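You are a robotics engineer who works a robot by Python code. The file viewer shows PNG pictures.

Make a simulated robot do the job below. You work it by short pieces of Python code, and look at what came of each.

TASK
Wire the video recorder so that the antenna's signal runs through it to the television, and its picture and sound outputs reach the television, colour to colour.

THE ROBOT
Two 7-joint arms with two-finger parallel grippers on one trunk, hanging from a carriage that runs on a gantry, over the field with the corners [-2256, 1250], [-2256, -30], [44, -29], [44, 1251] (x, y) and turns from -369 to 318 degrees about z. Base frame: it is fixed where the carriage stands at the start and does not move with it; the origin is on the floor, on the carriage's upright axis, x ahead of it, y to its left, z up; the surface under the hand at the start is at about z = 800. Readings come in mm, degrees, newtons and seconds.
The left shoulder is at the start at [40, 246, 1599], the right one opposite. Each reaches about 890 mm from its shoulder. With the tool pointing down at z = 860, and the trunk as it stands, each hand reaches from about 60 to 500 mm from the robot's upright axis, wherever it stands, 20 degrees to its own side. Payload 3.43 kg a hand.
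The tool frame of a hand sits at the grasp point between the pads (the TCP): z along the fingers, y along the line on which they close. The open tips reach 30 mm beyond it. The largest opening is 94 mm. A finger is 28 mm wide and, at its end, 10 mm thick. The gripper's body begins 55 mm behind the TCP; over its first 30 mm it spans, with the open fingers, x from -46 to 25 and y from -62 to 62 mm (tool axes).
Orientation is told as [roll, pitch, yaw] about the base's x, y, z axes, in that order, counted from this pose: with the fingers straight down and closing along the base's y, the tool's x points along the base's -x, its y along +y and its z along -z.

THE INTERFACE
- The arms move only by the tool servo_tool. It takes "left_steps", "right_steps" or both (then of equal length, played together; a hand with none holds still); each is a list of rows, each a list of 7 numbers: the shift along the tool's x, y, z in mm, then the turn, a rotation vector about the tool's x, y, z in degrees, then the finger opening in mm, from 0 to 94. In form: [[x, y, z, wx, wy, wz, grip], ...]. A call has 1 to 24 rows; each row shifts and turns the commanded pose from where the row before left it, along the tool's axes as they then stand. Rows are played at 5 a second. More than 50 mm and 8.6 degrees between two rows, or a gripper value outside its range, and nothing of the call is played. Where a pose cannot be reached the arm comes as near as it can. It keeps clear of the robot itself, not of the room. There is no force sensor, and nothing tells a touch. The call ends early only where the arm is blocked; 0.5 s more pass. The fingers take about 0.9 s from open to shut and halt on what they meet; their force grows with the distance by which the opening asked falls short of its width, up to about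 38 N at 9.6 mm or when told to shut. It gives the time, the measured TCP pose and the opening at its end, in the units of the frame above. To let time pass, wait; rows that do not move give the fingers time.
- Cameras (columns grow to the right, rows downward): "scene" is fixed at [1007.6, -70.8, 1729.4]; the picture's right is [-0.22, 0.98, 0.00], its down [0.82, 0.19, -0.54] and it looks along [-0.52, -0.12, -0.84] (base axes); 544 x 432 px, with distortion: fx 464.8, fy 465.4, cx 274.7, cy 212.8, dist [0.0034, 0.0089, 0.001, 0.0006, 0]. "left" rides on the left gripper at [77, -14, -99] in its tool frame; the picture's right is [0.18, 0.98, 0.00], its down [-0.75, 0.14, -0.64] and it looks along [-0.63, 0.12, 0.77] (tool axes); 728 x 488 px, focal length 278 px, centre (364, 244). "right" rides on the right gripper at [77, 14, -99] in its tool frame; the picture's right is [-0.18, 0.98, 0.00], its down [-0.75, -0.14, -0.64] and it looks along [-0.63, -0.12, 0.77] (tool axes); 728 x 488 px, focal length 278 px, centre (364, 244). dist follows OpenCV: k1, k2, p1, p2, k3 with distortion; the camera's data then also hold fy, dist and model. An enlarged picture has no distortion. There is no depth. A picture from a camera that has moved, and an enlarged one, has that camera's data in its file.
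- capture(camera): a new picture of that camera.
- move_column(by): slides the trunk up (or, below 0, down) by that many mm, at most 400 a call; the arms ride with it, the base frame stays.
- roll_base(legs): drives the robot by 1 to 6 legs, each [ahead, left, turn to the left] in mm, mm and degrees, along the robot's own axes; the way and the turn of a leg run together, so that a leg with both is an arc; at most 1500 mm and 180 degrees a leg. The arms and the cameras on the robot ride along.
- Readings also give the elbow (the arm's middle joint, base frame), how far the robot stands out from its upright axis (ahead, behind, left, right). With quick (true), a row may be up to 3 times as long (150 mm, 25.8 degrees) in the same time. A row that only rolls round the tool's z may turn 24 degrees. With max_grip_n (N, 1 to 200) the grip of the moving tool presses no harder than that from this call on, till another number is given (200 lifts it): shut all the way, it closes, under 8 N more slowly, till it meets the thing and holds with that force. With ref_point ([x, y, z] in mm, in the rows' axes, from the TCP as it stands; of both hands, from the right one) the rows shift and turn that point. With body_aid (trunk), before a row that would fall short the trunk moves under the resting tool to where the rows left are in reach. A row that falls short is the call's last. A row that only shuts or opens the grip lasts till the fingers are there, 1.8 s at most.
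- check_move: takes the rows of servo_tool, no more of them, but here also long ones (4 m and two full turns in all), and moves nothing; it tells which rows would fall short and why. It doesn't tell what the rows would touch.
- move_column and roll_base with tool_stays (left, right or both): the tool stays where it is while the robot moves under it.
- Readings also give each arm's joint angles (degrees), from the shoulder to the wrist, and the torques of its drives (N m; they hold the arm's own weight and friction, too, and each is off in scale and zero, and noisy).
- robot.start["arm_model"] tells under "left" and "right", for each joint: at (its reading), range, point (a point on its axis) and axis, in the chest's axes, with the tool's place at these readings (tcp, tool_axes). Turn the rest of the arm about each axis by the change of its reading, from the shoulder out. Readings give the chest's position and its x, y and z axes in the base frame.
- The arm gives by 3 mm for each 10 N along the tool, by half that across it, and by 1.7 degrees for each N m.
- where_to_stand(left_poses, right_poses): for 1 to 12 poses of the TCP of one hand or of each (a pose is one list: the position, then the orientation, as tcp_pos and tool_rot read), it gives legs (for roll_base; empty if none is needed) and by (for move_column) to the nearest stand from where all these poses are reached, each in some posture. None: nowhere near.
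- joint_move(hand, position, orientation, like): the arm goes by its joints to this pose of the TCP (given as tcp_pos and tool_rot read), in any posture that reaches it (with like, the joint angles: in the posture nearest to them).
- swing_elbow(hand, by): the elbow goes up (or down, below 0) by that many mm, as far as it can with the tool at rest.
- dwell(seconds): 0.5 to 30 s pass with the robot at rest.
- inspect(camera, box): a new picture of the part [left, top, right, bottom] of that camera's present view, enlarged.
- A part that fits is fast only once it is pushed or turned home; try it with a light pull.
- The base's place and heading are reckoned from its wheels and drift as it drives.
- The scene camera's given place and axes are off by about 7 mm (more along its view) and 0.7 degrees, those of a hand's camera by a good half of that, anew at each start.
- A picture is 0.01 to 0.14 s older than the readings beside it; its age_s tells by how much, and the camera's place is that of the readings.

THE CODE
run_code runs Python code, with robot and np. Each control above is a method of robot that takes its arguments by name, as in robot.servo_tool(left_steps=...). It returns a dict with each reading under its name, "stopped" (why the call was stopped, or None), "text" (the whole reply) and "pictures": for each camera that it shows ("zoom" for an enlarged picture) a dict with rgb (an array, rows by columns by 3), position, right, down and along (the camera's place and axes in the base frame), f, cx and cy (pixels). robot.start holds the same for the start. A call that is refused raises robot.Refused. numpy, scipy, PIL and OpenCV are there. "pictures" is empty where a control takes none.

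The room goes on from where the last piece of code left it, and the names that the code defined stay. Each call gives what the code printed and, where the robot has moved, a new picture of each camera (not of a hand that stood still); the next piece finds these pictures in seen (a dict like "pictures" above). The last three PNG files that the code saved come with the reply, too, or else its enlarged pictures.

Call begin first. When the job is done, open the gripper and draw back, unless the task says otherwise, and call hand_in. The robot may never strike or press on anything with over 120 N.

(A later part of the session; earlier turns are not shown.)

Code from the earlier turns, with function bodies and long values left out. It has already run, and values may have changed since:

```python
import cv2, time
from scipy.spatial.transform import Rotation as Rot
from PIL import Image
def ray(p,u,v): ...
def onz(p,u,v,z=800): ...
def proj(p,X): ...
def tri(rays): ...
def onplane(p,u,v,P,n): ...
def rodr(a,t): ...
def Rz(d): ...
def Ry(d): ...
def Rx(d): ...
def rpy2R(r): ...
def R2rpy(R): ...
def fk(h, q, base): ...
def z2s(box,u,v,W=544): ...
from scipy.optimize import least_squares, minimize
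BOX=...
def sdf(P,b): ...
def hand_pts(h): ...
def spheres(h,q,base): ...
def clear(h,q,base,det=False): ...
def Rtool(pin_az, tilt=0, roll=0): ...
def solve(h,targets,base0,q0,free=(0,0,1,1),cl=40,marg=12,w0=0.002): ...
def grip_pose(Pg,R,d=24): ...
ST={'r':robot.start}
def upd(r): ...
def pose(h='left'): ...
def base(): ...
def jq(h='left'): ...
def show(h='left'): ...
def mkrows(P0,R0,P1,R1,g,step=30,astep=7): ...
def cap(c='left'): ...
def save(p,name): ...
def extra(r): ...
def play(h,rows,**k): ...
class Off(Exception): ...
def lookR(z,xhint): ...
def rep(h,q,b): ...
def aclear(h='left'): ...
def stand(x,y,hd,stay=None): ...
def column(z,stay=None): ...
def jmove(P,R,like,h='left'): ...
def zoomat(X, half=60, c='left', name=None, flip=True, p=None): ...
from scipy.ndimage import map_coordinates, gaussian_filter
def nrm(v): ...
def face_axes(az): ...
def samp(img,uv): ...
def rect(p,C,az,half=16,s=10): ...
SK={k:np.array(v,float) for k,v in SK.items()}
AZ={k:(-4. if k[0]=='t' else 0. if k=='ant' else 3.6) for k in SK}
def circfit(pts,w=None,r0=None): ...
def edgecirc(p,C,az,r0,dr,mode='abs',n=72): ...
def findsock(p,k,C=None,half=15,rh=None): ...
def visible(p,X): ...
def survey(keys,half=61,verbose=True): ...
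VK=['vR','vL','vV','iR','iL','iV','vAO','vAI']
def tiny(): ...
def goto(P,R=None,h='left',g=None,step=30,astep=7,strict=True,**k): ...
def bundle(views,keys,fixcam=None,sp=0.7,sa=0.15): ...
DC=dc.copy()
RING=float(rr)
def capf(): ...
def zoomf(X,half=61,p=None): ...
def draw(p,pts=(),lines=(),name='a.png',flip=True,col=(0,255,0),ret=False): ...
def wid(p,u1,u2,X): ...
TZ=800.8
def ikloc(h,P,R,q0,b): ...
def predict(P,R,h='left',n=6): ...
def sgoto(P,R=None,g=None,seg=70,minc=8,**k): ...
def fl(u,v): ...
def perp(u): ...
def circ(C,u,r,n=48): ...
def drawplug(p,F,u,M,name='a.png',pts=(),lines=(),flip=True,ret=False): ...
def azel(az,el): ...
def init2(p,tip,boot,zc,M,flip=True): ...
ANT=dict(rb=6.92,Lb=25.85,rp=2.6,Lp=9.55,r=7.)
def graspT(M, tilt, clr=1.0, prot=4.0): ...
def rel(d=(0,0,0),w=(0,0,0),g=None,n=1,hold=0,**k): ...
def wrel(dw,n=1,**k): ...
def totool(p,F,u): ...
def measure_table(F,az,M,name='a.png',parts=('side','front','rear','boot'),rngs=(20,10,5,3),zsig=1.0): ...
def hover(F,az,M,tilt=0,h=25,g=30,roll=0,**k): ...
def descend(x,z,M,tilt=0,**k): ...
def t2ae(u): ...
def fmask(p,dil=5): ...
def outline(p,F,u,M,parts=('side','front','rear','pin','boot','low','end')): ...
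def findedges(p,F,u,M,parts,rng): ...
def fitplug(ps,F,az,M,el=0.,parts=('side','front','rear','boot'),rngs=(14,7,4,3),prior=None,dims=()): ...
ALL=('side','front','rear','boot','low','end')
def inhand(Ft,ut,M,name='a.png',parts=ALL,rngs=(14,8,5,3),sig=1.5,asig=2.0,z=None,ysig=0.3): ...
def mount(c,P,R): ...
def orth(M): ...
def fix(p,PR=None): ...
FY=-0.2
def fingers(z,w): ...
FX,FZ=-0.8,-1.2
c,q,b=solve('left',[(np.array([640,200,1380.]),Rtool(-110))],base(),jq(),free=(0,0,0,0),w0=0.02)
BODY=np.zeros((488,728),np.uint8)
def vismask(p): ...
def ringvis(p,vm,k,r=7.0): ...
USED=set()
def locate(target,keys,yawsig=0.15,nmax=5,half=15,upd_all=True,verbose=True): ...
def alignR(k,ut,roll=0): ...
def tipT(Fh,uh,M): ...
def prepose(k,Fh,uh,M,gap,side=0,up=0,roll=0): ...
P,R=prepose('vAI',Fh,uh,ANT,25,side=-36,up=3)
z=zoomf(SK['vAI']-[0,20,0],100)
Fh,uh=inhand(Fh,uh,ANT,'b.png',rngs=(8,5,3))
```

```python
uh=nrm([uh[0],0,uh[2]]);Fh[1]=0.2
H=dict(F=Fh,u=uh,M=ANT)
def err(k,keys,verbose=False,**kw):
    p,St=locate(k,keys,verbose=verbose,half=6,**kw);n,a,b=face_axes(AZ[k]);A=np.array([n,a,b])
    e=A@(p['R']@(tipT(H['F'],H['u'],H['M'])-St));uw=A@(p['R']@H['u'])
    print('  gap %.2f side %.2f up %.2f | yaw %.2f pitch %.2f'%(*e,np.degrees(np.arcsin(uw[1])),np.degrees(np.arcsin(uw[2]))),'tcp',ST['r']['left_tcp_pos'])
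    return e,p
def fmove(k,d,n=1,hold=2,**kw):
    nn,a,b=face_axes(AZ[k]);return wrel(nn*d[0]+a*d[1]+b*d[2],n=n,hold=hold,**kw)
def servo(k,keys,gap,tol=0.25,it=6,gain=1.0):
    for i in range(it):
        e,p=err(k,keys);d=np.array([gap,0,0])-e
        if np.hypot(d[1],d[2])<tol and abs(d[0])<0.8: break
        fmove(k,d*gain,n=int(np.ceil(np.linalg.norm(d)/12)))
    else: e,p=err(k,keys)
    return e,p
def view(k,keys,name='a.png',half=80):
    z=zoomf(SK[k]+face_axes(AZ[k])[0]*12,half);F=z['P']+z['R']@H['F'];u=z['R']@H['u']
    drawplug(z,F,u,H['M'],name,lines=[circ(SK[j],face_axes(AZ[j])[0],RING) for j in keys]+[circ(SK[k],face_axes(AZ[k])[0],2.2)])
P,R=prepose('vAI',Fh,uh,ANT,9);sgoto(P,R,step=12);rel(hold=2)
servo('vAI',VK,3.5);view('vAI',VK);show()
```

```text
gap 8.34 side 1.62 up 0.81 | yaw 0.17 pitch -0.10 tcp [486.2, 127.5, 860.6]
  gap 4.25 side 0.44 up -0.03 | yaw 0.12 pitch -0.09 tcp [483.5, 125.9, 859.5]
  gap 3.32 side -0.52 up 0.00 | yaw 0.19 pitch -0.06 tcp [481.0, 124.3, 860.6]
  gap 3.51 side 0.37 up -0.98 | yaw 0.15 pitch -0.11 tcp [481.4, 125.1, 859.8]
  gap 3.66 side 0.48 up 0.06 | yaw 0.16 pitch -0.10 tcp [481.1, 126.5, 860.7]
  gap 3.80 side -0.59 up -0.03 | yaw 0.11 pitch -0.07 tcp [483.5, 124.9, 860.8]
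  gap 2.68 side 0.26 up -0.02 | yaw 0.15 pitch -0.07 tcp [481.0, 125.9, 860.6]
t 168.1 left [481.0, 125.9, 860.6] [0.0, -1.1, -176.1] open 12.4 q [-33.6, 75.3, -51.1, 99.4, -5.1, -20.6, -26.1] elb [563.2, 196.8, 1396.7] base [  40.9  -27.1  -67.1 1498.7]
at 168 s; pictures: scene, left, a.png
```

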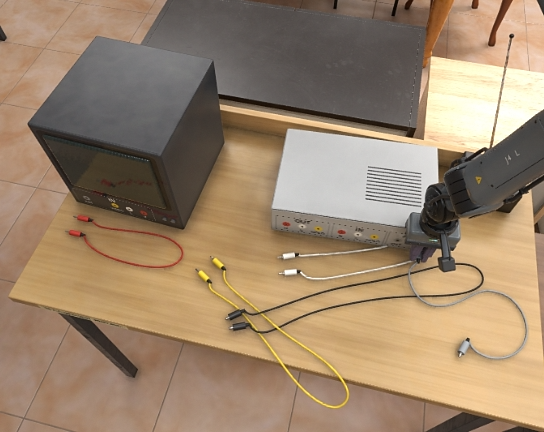

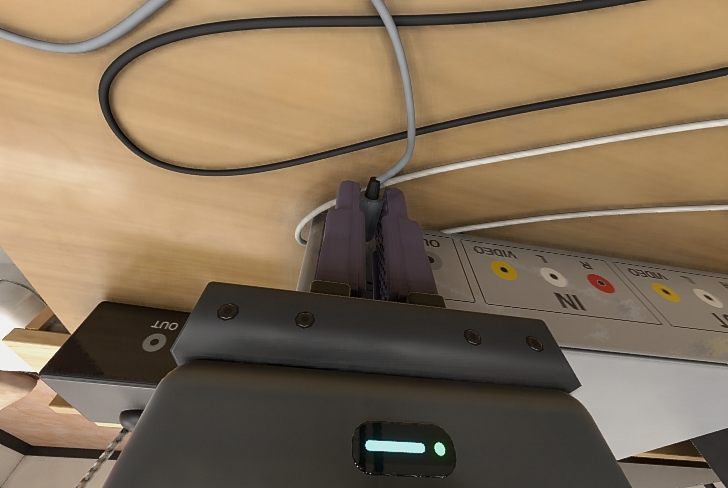

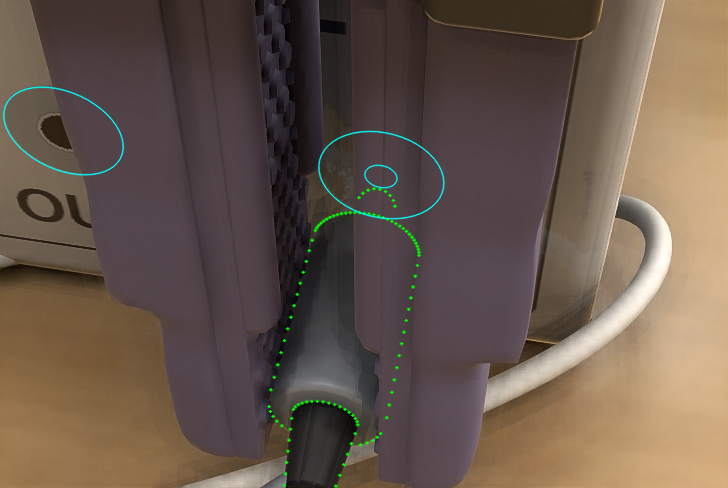

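```python
def tq(): return np.array(ST['r']['left_joint torques'],float)
def force(t0,k):
    P,R,pts,axs=fk('left',jq(),base());J=np.cross(axs,(P+R@H['F']-pts))/1000
    f=np.linalg.lstsq(J,tq()-t0,rcond=None)[0];return np.array(face_axes(AZ[k]))@f
t0=tq()
for i in range(4):
    fmove('vAI',(-3,0,0));e,p=err('vAI',VK);print('     force',force(t0,'vAI'),SK['vAI'])
view('vAI',VK)
```

```text
gap 0.42 side 0.01 up -0.13 | yaw 0.16 pitch -0.10 tcp [478.6, 124.8, 861.1]
     force [-0.01 -0.22 -0.64] [452.01 123.13 837.44]
  gap -1.63 side 0.30 up 0.63 | yaw 0.21 pitch -0.25 tcp [476.9, 126.2, 861.1]
     force [-2.89 -1.89 -0.08] [452.18 123.48 837.59]
  gap -2.50 side 0.40 up 0.71 | yaw 0.38 pitch -0.48 tcp [475.5, 125.0, 860.8]
     force [-5.32 -2.56  0.3 ] [451.86 123.51 836.88]
  gap -4.10 side 0.22 up 0.46 | yaw 0.38 pitch -0.72 tcp [474.8, 125.9, 861.5]
     force [-7.16 -3.1   0.08] [453.2  123.94 837.71]
at 171 s; pictures: scene, left, a.png
```

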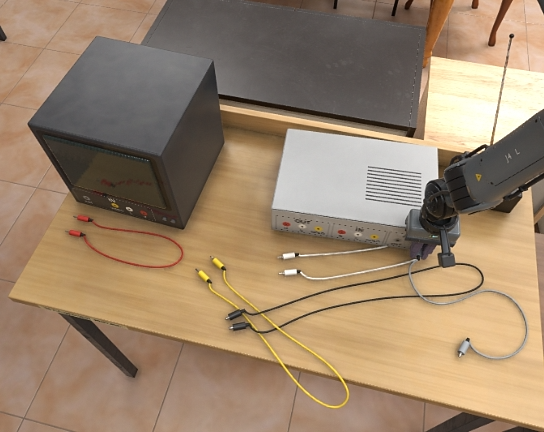

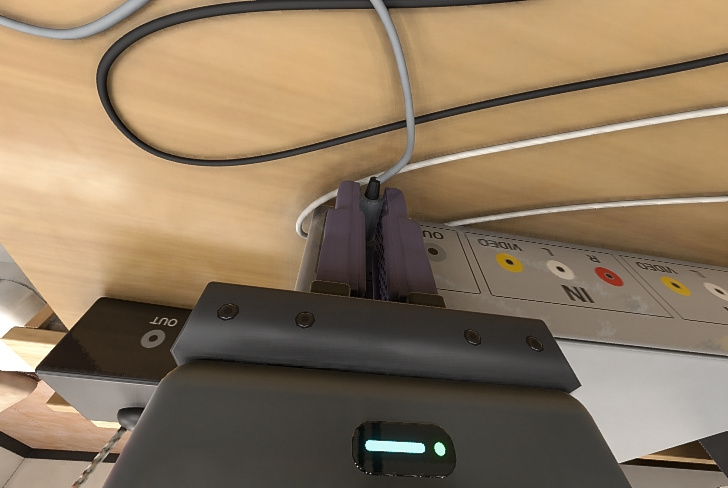

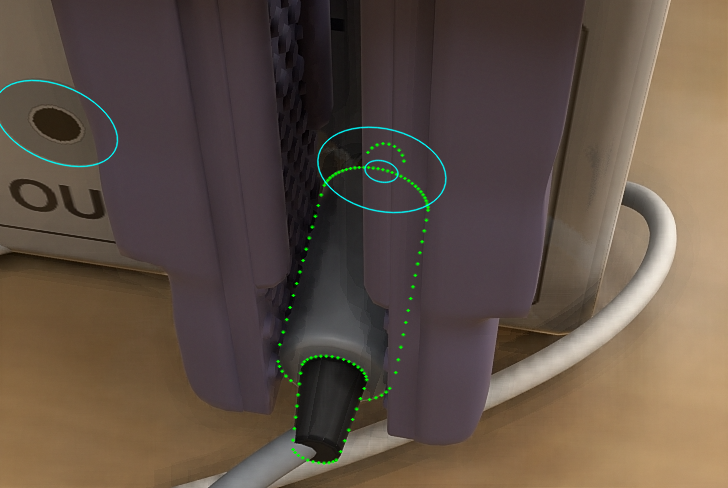

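```python
def reinhand(name='b.png',rngs=(10,6,4,3),**k):
    F,u=inhand(H['F'],nrm([H['u'][0],0,H['u'][2]]),H['M'],name,rngs=rngs,ysig=0.15,**k);return F,u
F2,u2=reinhand()
print(tipT(F2,u2,ANT)-tipT(H['F'],H['u'],ANT))
z=zoomf(SK['vAI']+[5,0,0],61);im=np.clip(z['rgb'].astype(float)*2.2,0,255).astype(np.uint8);Image.fromarray(im[::-1,::-1]).save('a.png')
```

```text
inhand F [-15.92   0.1   22.75] dF [ 0.29 -0.1  -0.69] tilt 0.81 yaw 0.03 sd [0.19 0.08 0.23 0.11 0.29] med 0.27
[ 0.29 -0.09 -0.75]
at 171 s; pictures: b.png, a.png
```

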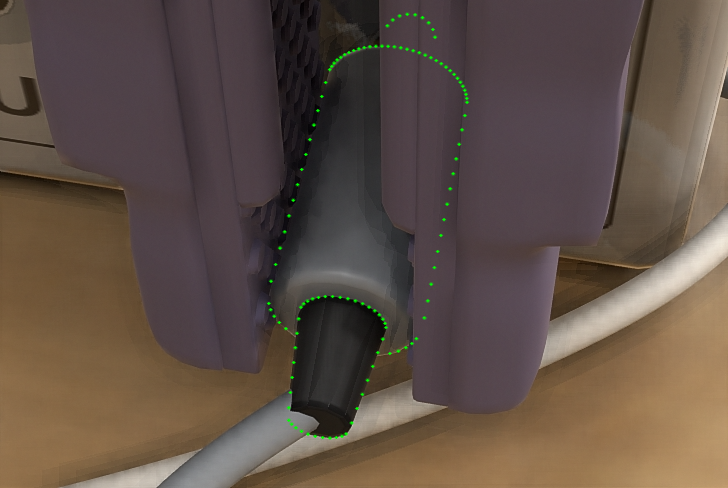

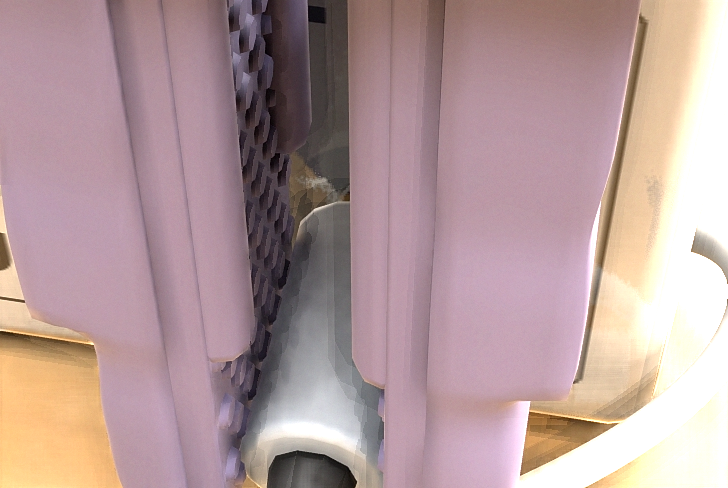

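```python
for i in range(5):
    fmove('vAI',(-2.5,0,0));e,p=err('vAI',VK);f=force(t0,'vAI');print('     force',f,SK['vAI'])
    if e[0]<-10 or abs(f[0])>18: break
F2,u2=reinhand()
view('vAI',VK)
```

```text
gap -5.02 side 0.16 up 0.41 | yaw 0.00 pitch -0.71 tcp [472.5, 124.6, 859.8]
     force [-9.32 -3.93 -0.81] [451.71 123.49 836.66]
  gap -5.55 side 0.20 up 0.43 | yaw -0.07 pitch -0.82 tcp [472.2, 125.1, 861.0]
     force [-11.25  -2.97   1.9 ] [451.82 123.5  837.18]
  gap -9.35 side 0.28 up 0.63 | yaw -0.02 pitch -0.71 tcp [467.8, 124.8, 861.6]
     force [-9.45 -2.08  2.43] [451.55 124.13 837.74]
  gap -9.52 side 0.18 up 0.43 | yaw -0.07 pitch -0.82 tcp [467.6, 124.9, 861.4]
     force [-11.13  -2.73   1.83] [451.57 124.13 837.72]
  gap -10.45 side -0.36 up -0.75 | yaw -0.07 pitch -0.67 tcp [463.2, 126.4, 862.5]
     force [-9.41 -4.26 -0.88] [447.25 125.59 839.7 ]
inhand F [-15.74   0.13  22.35] dF [ 0.47 -0.07 -1.09] tilt 0.13 yaw 0.07 sd [0.18 0.08 0.23 0.11 0.29] med 0.33
at 176 s; pictures: scene, left, b.png, a.png
```

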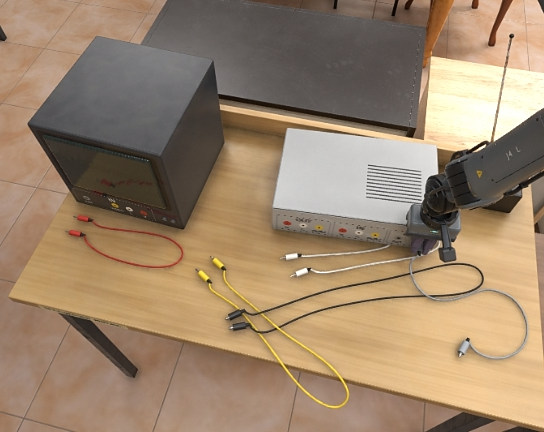

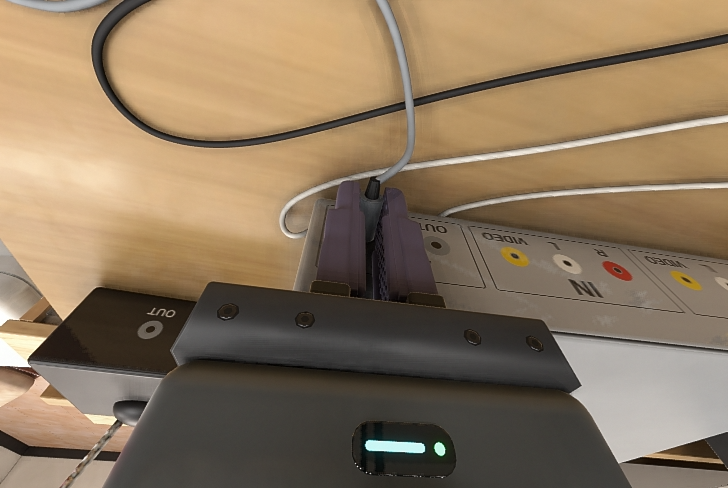

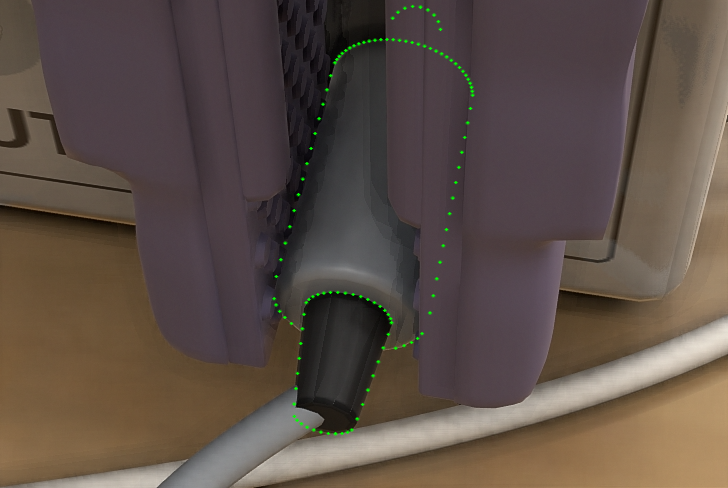

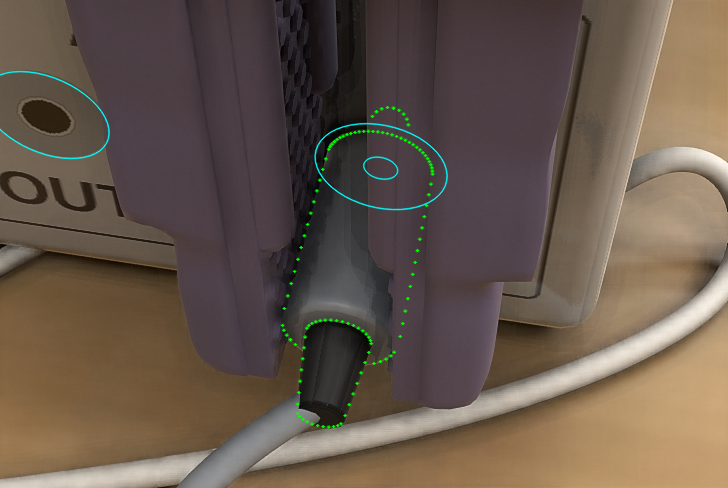

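```python
H['F'],H['u']=F2,nrm([u2[0],0,u2[2]])
for d in(6,3,3):
    fmove('vAI',(d,0,0),n=2);e,p=err('vAI',VK,yawsig=1.0);f=force(t0,'vAI');print('     force',f,SK['vAI'],AZ['vAI'])
tiny()
```

```text
gap -8.92 side 0.30 up 1.26 | yaw 0.62 pitch 1.02 tcp [463.2, 126.4, 862.5]
     force [-2.99 -3.26 -6.52] [447.27 124.84 839.  ] 4.7375188879776
  gap -8.98 side 0.19 up 1.12 | yaw 0.59 pitch 1.61 tcp [463.7, 126.3, 862.3]
     force [ 1.32 -2.81 -5.16] [446.32 125.02 839.41] 4.673162073828453
  gap -8.81 side 0.24 up 1.23 | yaw 0.56 pitch 1.85 tcp [464.5, 125.9, 862.1]
     force [ 3.61 -2.23 -5.49] [446.74 124.43 839.19] 4.693798503891704
at 178 s; pictures: scene, t.png
```

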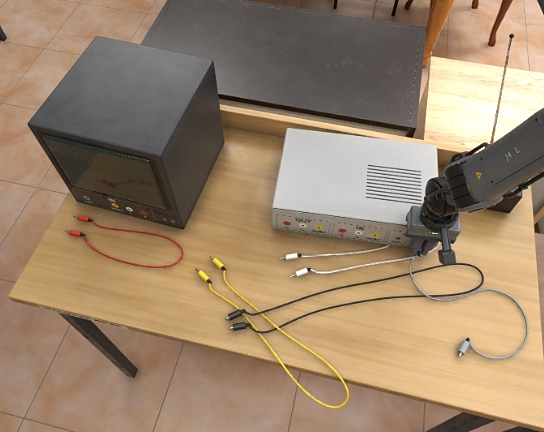

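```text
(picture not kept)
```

```python
fmove('vAI',(-4,0,1),n=2)
rel(g=28,hold=3);show()
wrel((6,0,45),n=3,hold=1)
USED.add('vAI')
goto((500,190,880),Rtool(-115,10),g=94);rel(hold=3);show();print(aclear())
z=zoomf(SK['vAI']+[12,0,-5],61);draw(z);ZA=z
# finger calibration pictures
p=capf()
ZF1=fix(robot.inspect(camera='left',box=[215,150,337,232])['pictures']['zoom']);ZF2=fix(robot.inspect(camera='left',box=[400,180,522,262])['pictures']['zoom'])
w=ST['r']['left_opening']/2
def fingers(z,w):
    return [[z['P']+z['R']@(np.array(c)+[FX,0,FZ]) for c in[(14,FY+s*w,0),(14,FY+s*w,30),(-14,FY+s*w,30),(-14,FY+s*w,0)]] for s in(1,-1)]
draw(ZF1,lines=fingers(ZF1,w),name='b.png');draw(ZF2,lines=fingers(ZF2,w),name='c.png')
```

```text
t 180.6 left [465.4, 123.5, 861.8] [0.0, -1.0, -175.9] open 28.6 q [-33.9, 74.5, -51.4, 100.9, -4.3, -22.8, -26.5] elb [558.6, 201.5, 1394.1] base [  39.1  -26.2  -67.1 1500.1]
t 184.9 left [499.0, 190.2, 879.1] [-0.1, -10.0, -114.8] open 93.8 q [-46.7, 78.8, -52.1, 93.3, 14.8, -2.4, 33.1] elb [563.2, 205.4, 1423.1] base [  39.1  -26.2  -67.1 1500.1]
{'vcr': (148, 65)}
at 185 s; pictures: scene, left, a.png, b.png, c.png
```

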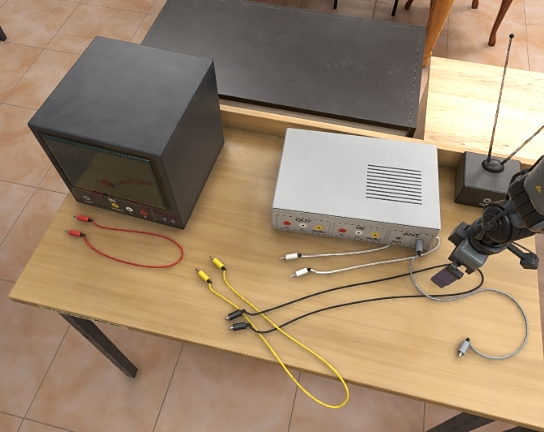

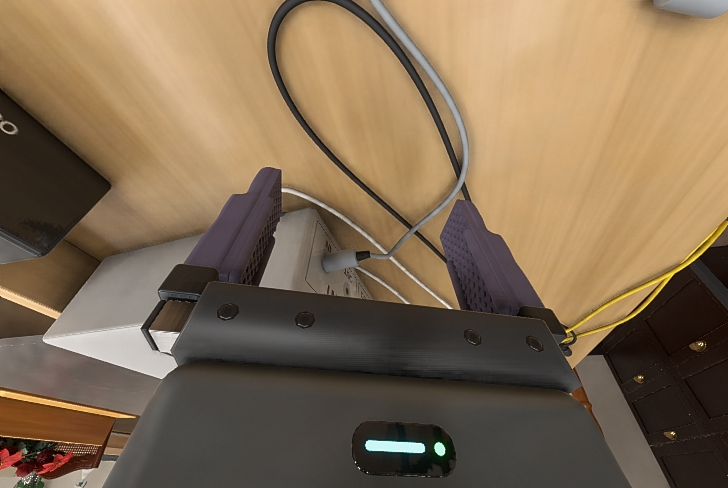

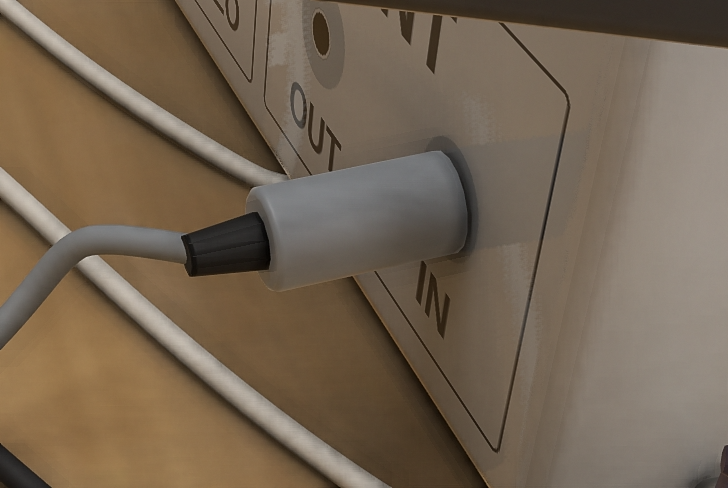

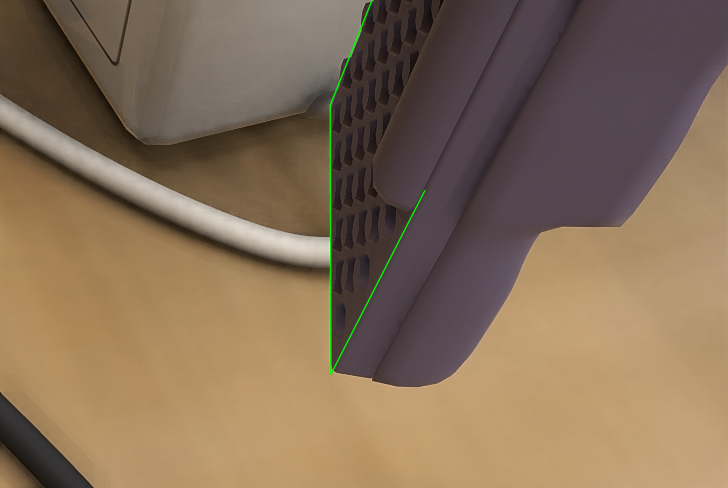

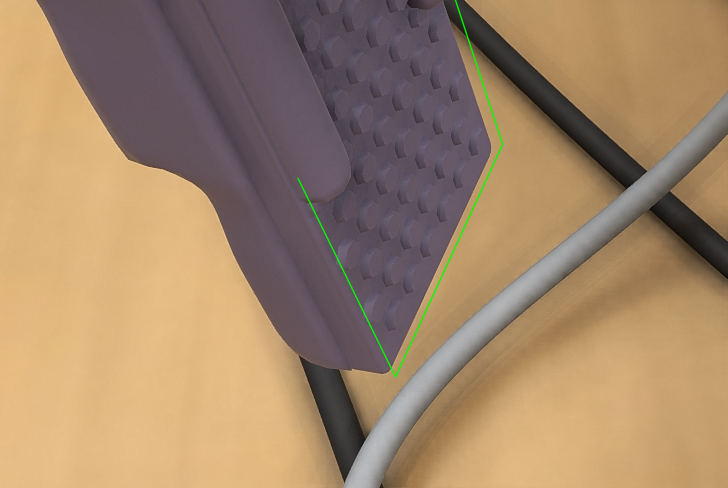

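```python
FY=0.1
SK['ant']=np.array([306,275,838.])
sgoto((430,270,880),Rtool(180,15));show();print(aclear())
p=capf();z=zoomf(SK['ant'],61,p=p);d=findsock(z,'ant',half=20);print(d)
o=z['position'];SK['ant']=o+(d['C']-o)*RING/d['rr'];print(SK['ant'])
VIEWS=[];survey(['ant'])
for P,R in[((375,272,868),Rtool(180,12)),((385,250,868),Rtool(150,15)),((385,295,868),Rtool(210,15)),((380,272,858),Rtool(180,35))]:
    sgoto(P,R);print(aclear(),jq());survey(['ant'])
    if R[1,0]==0 or True: pass
s,_,X,_,dv,sd=bundle(VIEWS,['ant'],fixcam=DC);print(X,sd[6:9],dv)
SK['ant']=X[0]
sgoto((400,272,875),Rtool(180,15));ZAN=zoomf(SK['ant'],130);draw(ZAN,lines=[circ(SK['ant'],np.array([1.,0,0]),RING)])
```

```text
t 187.3 left [429.7, 271.7, 882.3] [0.4, -15.3, 179.4] open 93.8 q [-42.9, 76.9, -62.9, 91.1, 8.7, 2.5, -32.0] elb [557.2, 214.0, 1412.8] base [  39.1  -26.2  -67.1 1500.1]
{}
{'C': array([306.  , 270.86, 840.47]), 'uv': array([391.81, 261.21]), 'rh': np.float64(3.1735976418011536), 'qh': 1.0, 'Cr': array([306.  , 270.96, 840.62]), 'rr': np.float64(8.307256589791237), 'qr': 1.0, 'sc': np.float32(0.9640546)}
[298.9  270.31 836.76]
   ant [298.9  267.52 835.05] rh 3.20 rr 8.38 qr 1.00 sc 0.96
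goto off by [ 3.3 -2.5 -3.2] 0.3 | 
{'vcr': (149, 68), 'ant': (149, 63)} [-43.8  70.8 -63.8  93.6  12.3  -7.6 -35.6]
   ant [298.9  266.89 833.53] rh 3.20 rr 8.37 qr 1.00 sc 0.96
{'vcr': (129, 47), 'ant': (155, 61), 'rods': (98, 57)} [-35.7  73.8 -66.1  98.1  -0.5 -14.  -60.2]
   ant [298.9  269.35 834.61] rh 3.19 rr 8.34 qr 1.00 sc 0.96
{'ant': (157, 62), 'rods': (101, 61)} [-51.4  68.  -59.8  86.2  20.9   4.5  -8.3]
   ant [298.9  265.05 831.92] rh 3.24 rr 8.49 qr 1.00 sc 0.96
{'vcr': (123, 60)} [-31.6  69.3 -67.5  79.2  -9.1  22.4 -34.9]
   ant [298.9  268.95 835.04] rh 3.20 rr 8.36 qr 1.00 sc 0.97
[[300.22 270.16 835.83]] [0.51 0.39 0.41] [[ 0.54  0.17 -0.82  0.01 -0.1  -0.02]
 [-0.01  0.6   0.2   0.01  0.01 -0.03]
 [-0.02 -0.44 -0.1  -0.01 -0.01  0.03]
 [-0.44  0.58  0.52  0.    0.05 -0.05]
 [-0.06 -1.04  0.12 -0.02  0.01  0.05]]
at 195 s; pictures: scene, left, a.png
```

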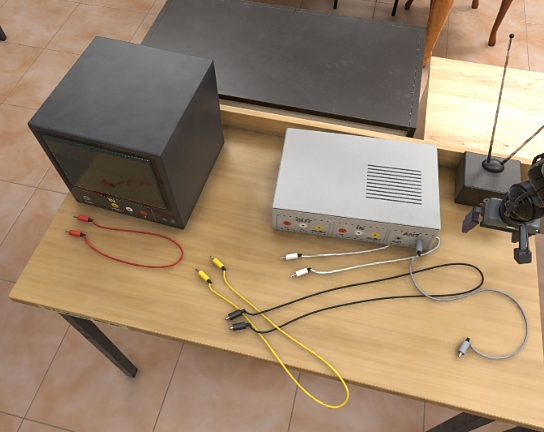

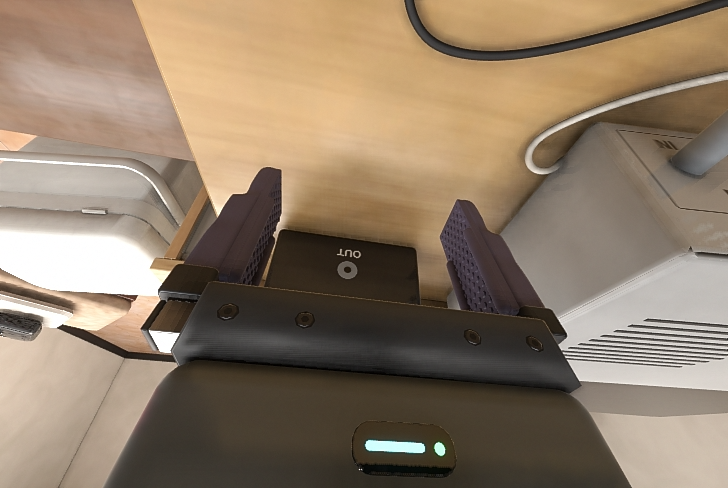

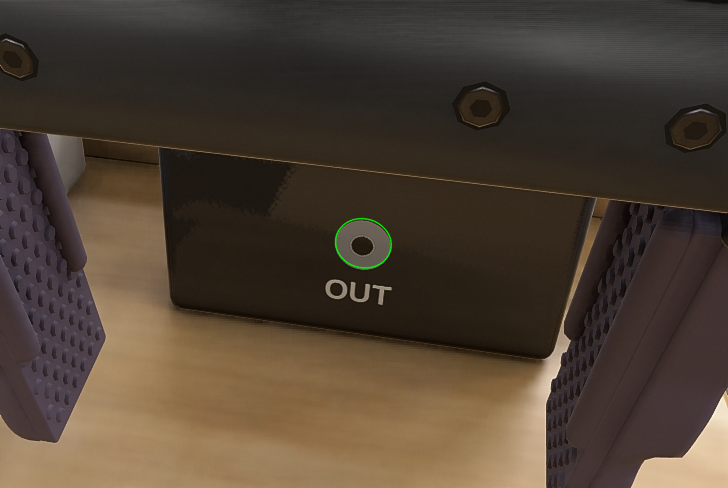

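```python
a_=onz(ZAN,*fl(185,309),TZ+1);b_=onz(ZAN,*fl(535,357),TZ+1);print(a_,b_);AZ['ant']=float(np.degrees(np.arctan2(a_[0]-b_[0],b_[1]-a_[1])));print(AZ['ant'])
BOX['ant']=(np.array([254.,270,835]),np.array([46.,62,40]),0.)
sgoto((480,270,940),Rtool(180,5))
sgoto((640,230,930),Rtool(-100,0));show()
ps=cap('scene');print(onz(ps,463,347,808))
zz=zoomf(onz(ps,463,347,808),80);draw(zz)
```

```text
[300.38 211.91 801.8 ] [298.91 328.91 801.8 ]
0.7187684346250307
t 198.7 left [637.1, 228.8, 930.7] [0.1, 0.1, -99.8] open 93.8 q [-38.5, 91.2, -60.6, 85.9, 8.9, 5.0, 58.9] elb [594.2, 161.0, 1474.4] base [  39.2  -26.1  -67.1 1500.1]
[660.71 232.74 808.  ]
at 199 s; pictures: scene, left, a.png
```

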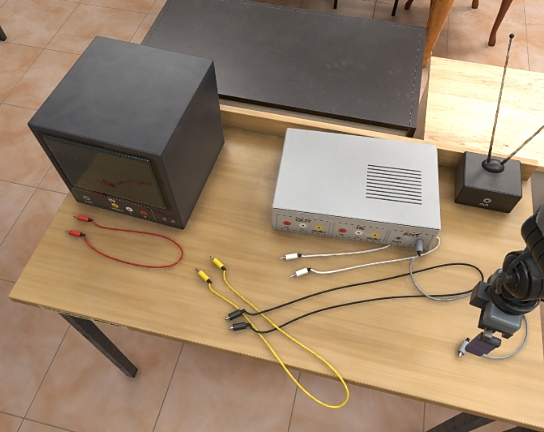

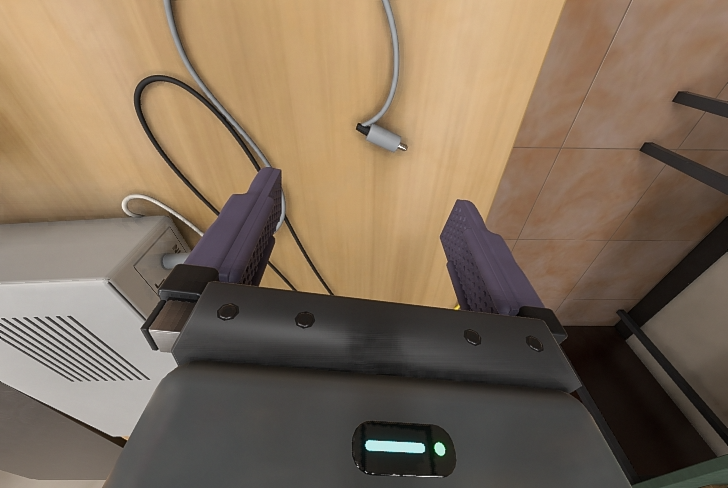

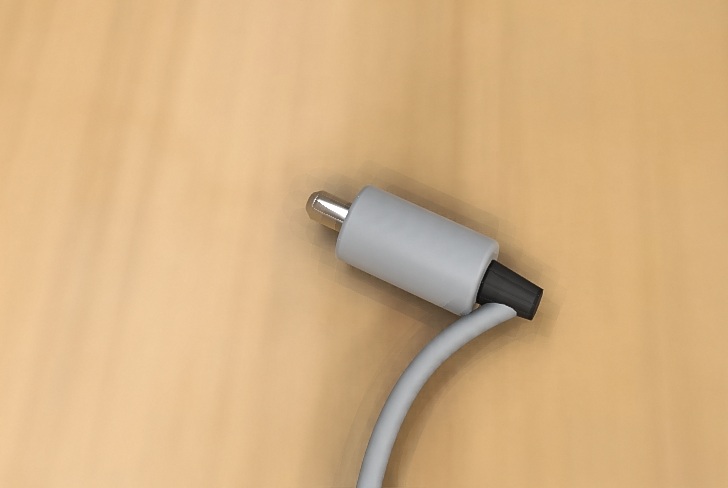

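```python
def graspT(M,tilt,clr=1.0,prot=4.0):
    t=np.radians(tilt);u=np.array([-np.cos(t),0,np.sin(t)]);up=np.array([-np.sin(t),0,-np.cos(t)])
    low=np.array([14.+FX,FY,30+FZ]);return low+up*(M['r']-clr)+u*(28*np.cos(t)+prot),u
def first(p,tip,boot,M,flip=True,name='a.png'):
    F,az,L=init2(p,tip,boot,TZ+M['r'],M,flip)
    x,sd,m=fitplug([p],F,az,M,parts=('side','front','rear','boot'),rngs=(8,5,3),prior=lambda x:np.array([(x[2]-TZ-M['r'])*3,x[4]*2]))
    print('first',round(L,1),x,round(m,2))
    if name: drawplug(p,x[:3],azel(x[3],x[4]),M,name)
    return x
def measure_table(F,az,M,name='a.png',parts=ALL,rngs=(20,10,5,3),zsig=1.0):
    z=zoomf(np.array(F)-azel(az,0)*15,61);zc=TZ+M['r']
    x,sd,m=fitplug([z],F,az,M,parts=parts,rngs=rngs,prior=lambda x:np.array([(x[2]-zc)/zsig,x[4]*2]))
    if name: drawplug(z,x[:3],azel(x[3],x[4]),M,name)
    print('plug',x,'sd',sd[:3],'med',round(m,2));return x,z
def approach(x,M,tilt=0,g=30,roll=0,h=22,name='a.png',**k):
    hover(x[:3],x[3],M,tilt=tilt,h=h,g=g,roll=roll,**k)
    x,z=measure_table(x[:3],x[3],M,name);print(aclear(),jq());return x,z
def down(x,z,M,tilt=0,name='a.png',**k):
    Ft,ut=graspT(M,tilt,**k)
    for stage,left in enumerate((5,0)):
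        Fc,uc=totool(z,x[:3],azel(x[3],0));dw=z['R']@(Fc-Ft);ye=np.degrees(np.arcsin(uc[1]))
        print(' to go',dw,'yaw err %.2f'%ye)
        wv=z['R'].T@np.array([0,0,1.])*((x[3]-t2ae(z['R']@ut)[0]+180)%360-180) if (stage==0 and abs(ye)>0.7) else np.zeros(3)
        rel(z['R'].T@(dw+[0,0,left]),w=wv,n=2,hold=2,ref_point=[float(v) for v in Ft])
        x,z=measure_table(x[:3],x[3],M,name,rngs=(18,9,5,3),zsig=1.5)
    Fc,uc=totool(z,x[:3],azel(x[3],0));print(' at grasp',Fc,'want',Ft,'world',z['R']@(Fc-Ft));return x,z,Fc,uc
x=first(zz,(308,203),(537,304),ANT,name=None)
x,z=approach(x,ANT,g=26,prot=-13.5)
```

```text
first 45.0 [662.97 228.56 807.57 -23.24  -0.19] 0.24
plug [664.31 228.7  807.6  -22.99  -0.49] sd [0.09 0.03 0.14] med 0.37
{} [-32.8  73.7 -49.5  64.5  -6.5  11.9 121.8]
at 202 s; pictures: scene, left, a.png
```

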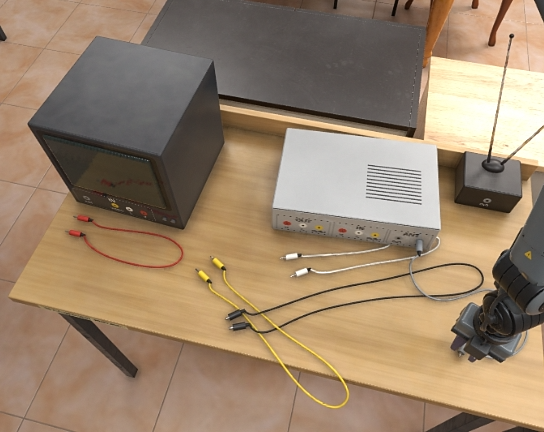

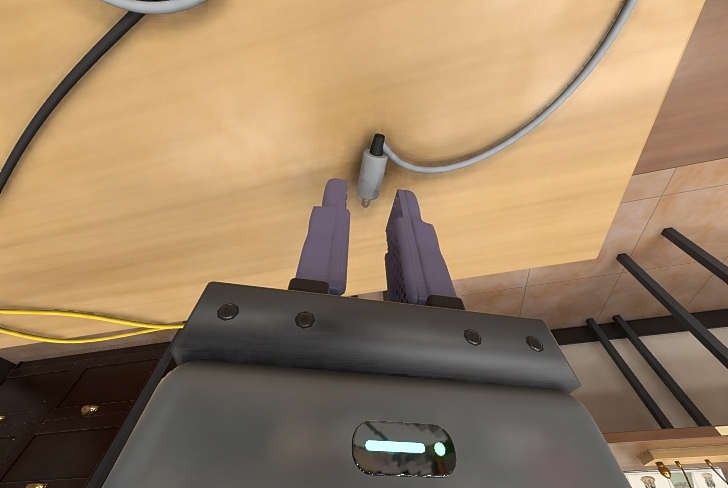

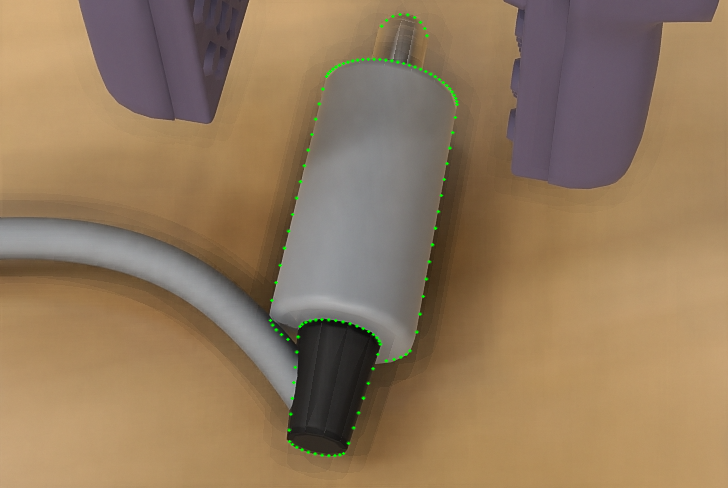

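```python
x,z,Fc,uc=down(x,z,ANT,prot=-13.5,name=None)
rel(g=0,hold=3);show();P0,R0=pose()
wrel((0,0,10),hold=1)
goto(P0+[-25,-40,10],Rtool(-115),astep=6,step=8)
P,R=pose();wrel((0,0,P0[2]+0.5-P[2]),n=2,hold=2);show()
rel(g=30,hold=4);wrel((0,0,25),n=2,hold=2)
P,R=pose();zz=zoomf(P+R@np.array([15,0,48]),80);draw(zz)
```

```text
to go [  1.07   0.04 -23.  ] yaw err 0.67
plug [663.95 229.47 806.98 -22.96  -0.35] sd [0.12 0.04 0.16] med 0.32
 to go [-1.48  0.34 -4.48] yaw err 0.74
plug [663.26 228.65 807.87 -22.96  -0.33] sd [0.1  0.03 0.13] med 0.34
 at grasp [-1.15  0.07 23.63] want [-1.3  0.1 22.8] world [-0.15  0.03 -0.83]
t 205.0 left [662.6, 229.3, 831.6] [-0.2, 0.0, -23.7] open 12.7 q [-28.3, 68.8, -50.2, 57.9, -9.5, 13.3, 117.9] elb [543.2, 198.4, 1362.6] base [  39.1  -26.2  -67.1 1500.1]
t 210.2 left [636.2, 188.9, 834.8] [0.3, 0.1, -114.7] open 12.7 q [-17.9, 73.7, -66.3, 68.6, -4.8, 5.6, 35.7] elb [564.4, 178.1, 1379.5] base [  39.2  -26.2  -67.1 1500.1]
at 213 s; pictures: scene, left, a.png
```

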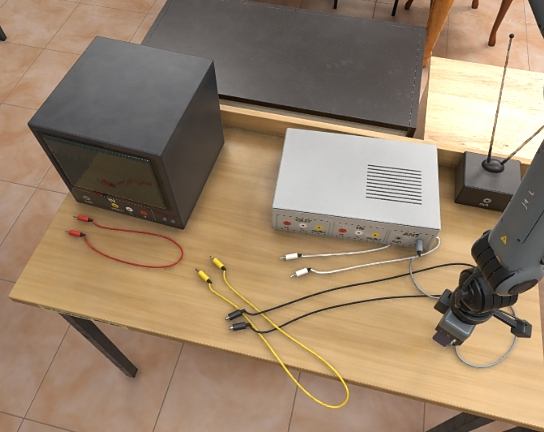

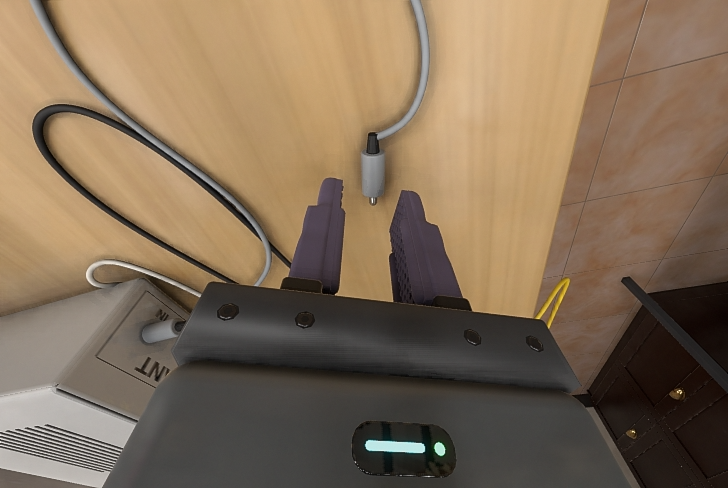

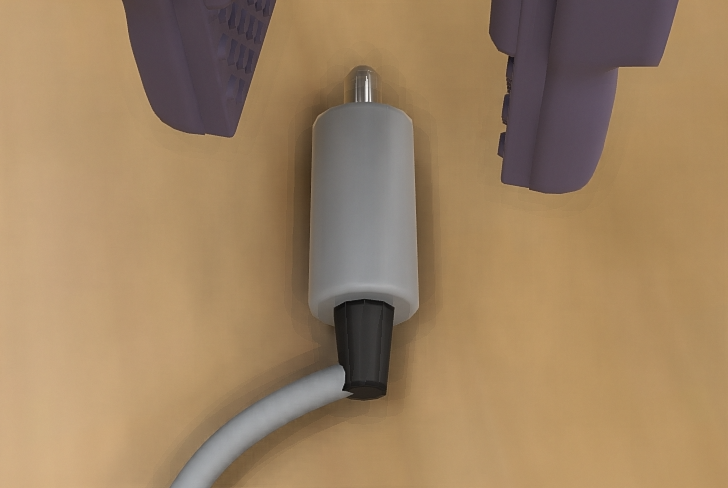

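```python
x=first(zz,(363,66),(366,392),ANT,name=None)
kw=dict(tilt=12,prot=3.0,clr=0.8)
x,z=approach(x,ANT,g=28,name=None,**kw)
x,z,Fc,uc=down(x,z,ANT,name='a.png',**kw)
def grab(Fc,uc,M,lift=25,name='b.png'):
    rel(g=0,hold=3);print('opening',ST['r']['left_opening'])
    wrel((0,0,lift),n=3,hold=2)
    H.update(F=np.array([Fc[0],FY,Fc[2]]),u=nrm([uc[0],0,uc[2]]),M=M)
    F,u=reinhand(name);H.update(F=F,u=nrm([u[0],0,u[2]]))
```

```text
first 45.6 [ 640.41  184.92  807.66 -102.53   -0.13] 0.13
plug [ 641.9   186.83  807.42 -102.45   -0.43] sd [0.03 0.18 0.17] med 0.19
{} [-27.4  73.8 -63.7  63.2  11.3  20.2  50.7]
 to go [  1.48   0.85 -21.21] yaw err 0.16
plug [ 641.08  185.53  807.61 -102.46   -0.43] sd [0.03 0.19 0.15] med 0.26
 to go [-0.62  0.73 -5.49] yaw err 0.16
plug [ 640.86  186.07  807.71 -102.43   -0.43] sd [0.03 0.19 0.15] med 0.22
 at grasp [-17.83   0.24  28.7 ] want [-17.81   0.1   29.05] world [0.15 0.03 0.35]
at 217 s; pictures: scene, left, a.png
```

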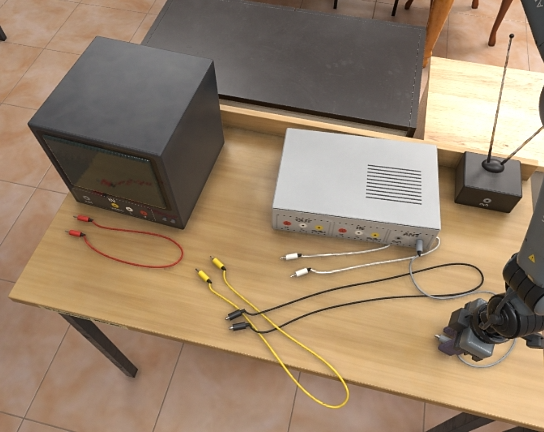

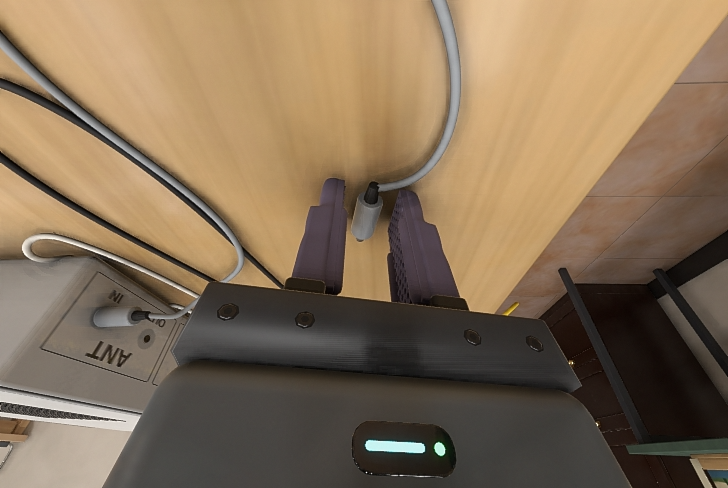

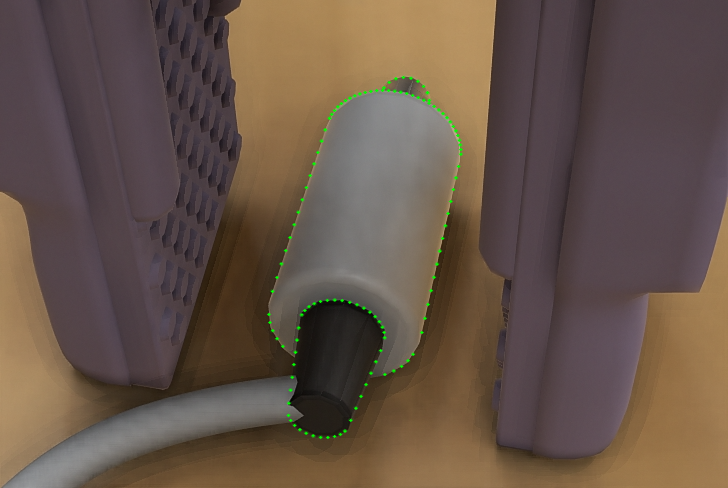

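```python
grab(Fc,uc,ANT)
sgoto((600,230,900),Rtool(-130,12),step=15,astep=5)
sgoto((450,265,890),Rtool(-179,12),step=15,astep=5)
P,R=prepose('ant',H['F'],H['u'],ANT,25,side=-36,up=3);sgoto(P,R,step=12);rel(hold=2);show();print(aclear())
p,St=locate('ant',['ant']);print(SK['ant'])
view('ant',['ant'],half=110)
```

```text
opening 12.7
inhand F [-17.87   0.14  28.68] dF [-0.05  0.04 -0.02] tilt 12.17 yaw -0.02 sd [0.05 0.28 0.24 0.1  0.25] med 0.26
t 226.8 left [357.3, 238.1, 862.7] [0.2, -12.0, -179.3] open 12.7 q [-29.5, 71.7, -79.0, 97.8, 14.1, -12.9, -32.0] elb [544.5, 210.2, 1377.9] base [  39.6  -26.5  -67.1 1496.1]
{'vcr': (129, 40), 'ant': (143, 56), 'rods': (71, 53)}
locate ant ['ant'] shift [-0.    1.08 -0.44  0.    0.  ] sd [0.65 0.11 0.46] rms 0.02
[300.22 271.24 835.4 ]
at 227 s; pictures: scene, left, b.png, a.png
```

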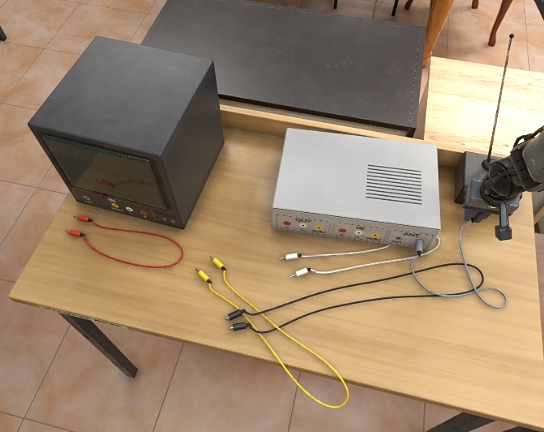

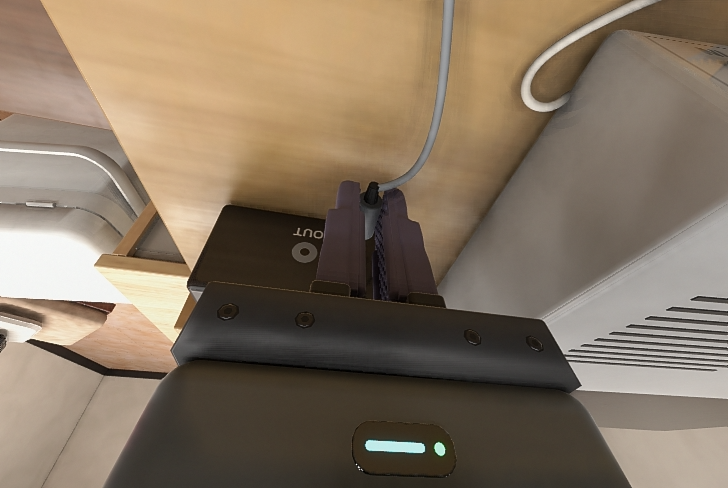

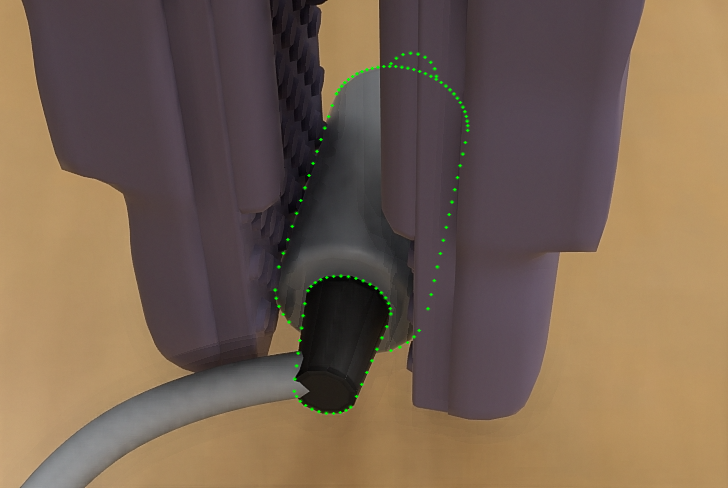

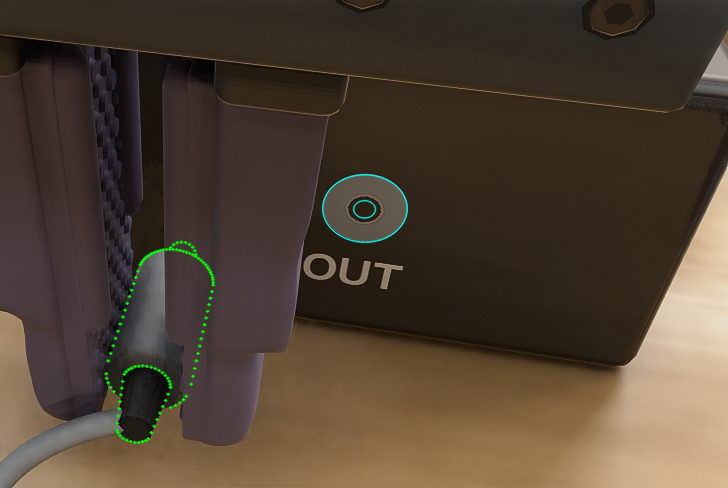

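```python
def plugmask(z,dil=7):
    F=z['P']+z['R']@H['F'];u=z['R']@H['u'];M=H['M'];m=np.zeros(z['rgb'].shape[:2],np.uint8)
    for C in(np.vstack([circ(F,u,M['r']),circ(F-u*26,u,M['r'])]),np.vstack([circ(F,u,M['rp']),circ(F+u*M['Lp'],u,M['rp'])])):
        cv2.fillConvexPoly(m,cv2.convexHull(np.round(proj(z,C)).astype(np.int32)),1)
    return cv2.dilate(m,np.ones((dil,dil),np.uint8))>0
def sliver(k,name='a.png',sign=-1,rng=1.8):
    z=zoomf(SK[k],61);n,a,b=face_axes(AZ[k]);C=SK[k].copy()
    # visible window between the fingers, from geometry
    o=z['R'].T@(z['position']-z['P']);w=ST['r']['left_opening']/2;pm=plugmask(z)
    def vis(X):
        T=(X-z['P'])@z['R'];y1=o[1]+(T[...,1]-o[1])*(o[0]-13)/(o[0]-T[...,0]);y2=o[1]+(T[...,1]-o[1])*(o[0]+15)/(o[0]-T[...,0])
        uv=np.clip(proj(z,X).astype(int),0,[727,487])
        return (y1>-w+2.9)&(y2<w-1.9)&~pm[uv[...,1],uv[...,0]]
    img=z['rgb'].astype(np.float32)
    for dr in(rng,0.8,0.5):
        th=np.radians(np.arange(0,360,2.));rr=np.arange(RING-dr,RING+dr,0.04);D=np.cos(th)[:,None]*a+np.sin(th)[:,None]*b
        X=C+D[:,None,:]*rr[None,:,None];V=vis(X)
        I=gaussian_filter(samp(img,proj(z,X)),(0.5,2.5,0));G=np.gradient(I,axis=1)
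        g=(np.linalg.norm(G,axis=2) if sign==0 else G.sum(2)*sign)*V;j=g.argmax(1);i=np.arange(len(th))
        ok=(V.mean(1)>0.6)&(j>2)&(j<len(rr)-3)&(g[i,j]>0.35*np.percentile(g[i,j][V.mean(1)>0.6],80))
        pts=np.stack([np.cos(th)*rr[j],np.sin(th)*rr[j]],1)[ok]
        s=least_squares(lambda x:np.append(np.linalg.norm(pts-x,axis=1)-RING,x*0.02),[0,0],loss='cauchy',f_scale=0.15)
        Xp=C+pts[:,:1]*a+pts[:,1:]*b;C=C+s.x[0]*a+s.x[1]*b
    C=C-b*0.2
    A=np.array([n,a,b]);e=A@(z['P']+z['R']@tipT(H['F'],H['u'],H['M'])-C)
    print('  sliver n=%d inl %.2f shift'%(len(pts),(np.abs(s.fun)<0.15).mean()),A@(C-SK[k]),'-> gap %.2f side %.2f up %.2f'%tuple(e))
    if name:
        q=dict(z);q['rgb']=np.clip(img*1.8,0,255).astype(np.uint8);drawplug(q,z['P']+z['R']@H['F'],z['R']@H['u'],H['M'],name,pts=Xp[::3],lines=[circ(C,n,2.2)])
    return e,C
e,p=err('ant',['ant'])
fmove('ant',np.array([7,0,0])-e,n=4)
e,C=sliver('ant');print(aclear())
```

```text
gap 23.97 side -33.81 up 2.98 | yaw -0.07 pitch -0.14 tcp [357.3, 238.1, 862.7]
Traceback (most recent call last):
  File "code59", line 33, in <module>
    e,C=sliver('ant');print(aclear())
        ~~~~~~^^^^^^^
  File "code59", line 21, in sliver
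    ok=(V.mean(1)>0.6)&(j>2)&(j<len(rr)-3)&(g[i,j]>0.35*np.percentile(g[i,j][V.mean(1)>0.6],80))
                                                        ~~~~~~~~~~~~~^^^^^^^^^^^^^^^^^^^^^^^^^^
IndexError: index -1 is out of bounds for axis 0 with size 0
at 228 s; pictures: scene, left, 504_zoom.png, 507_zoom.png
```

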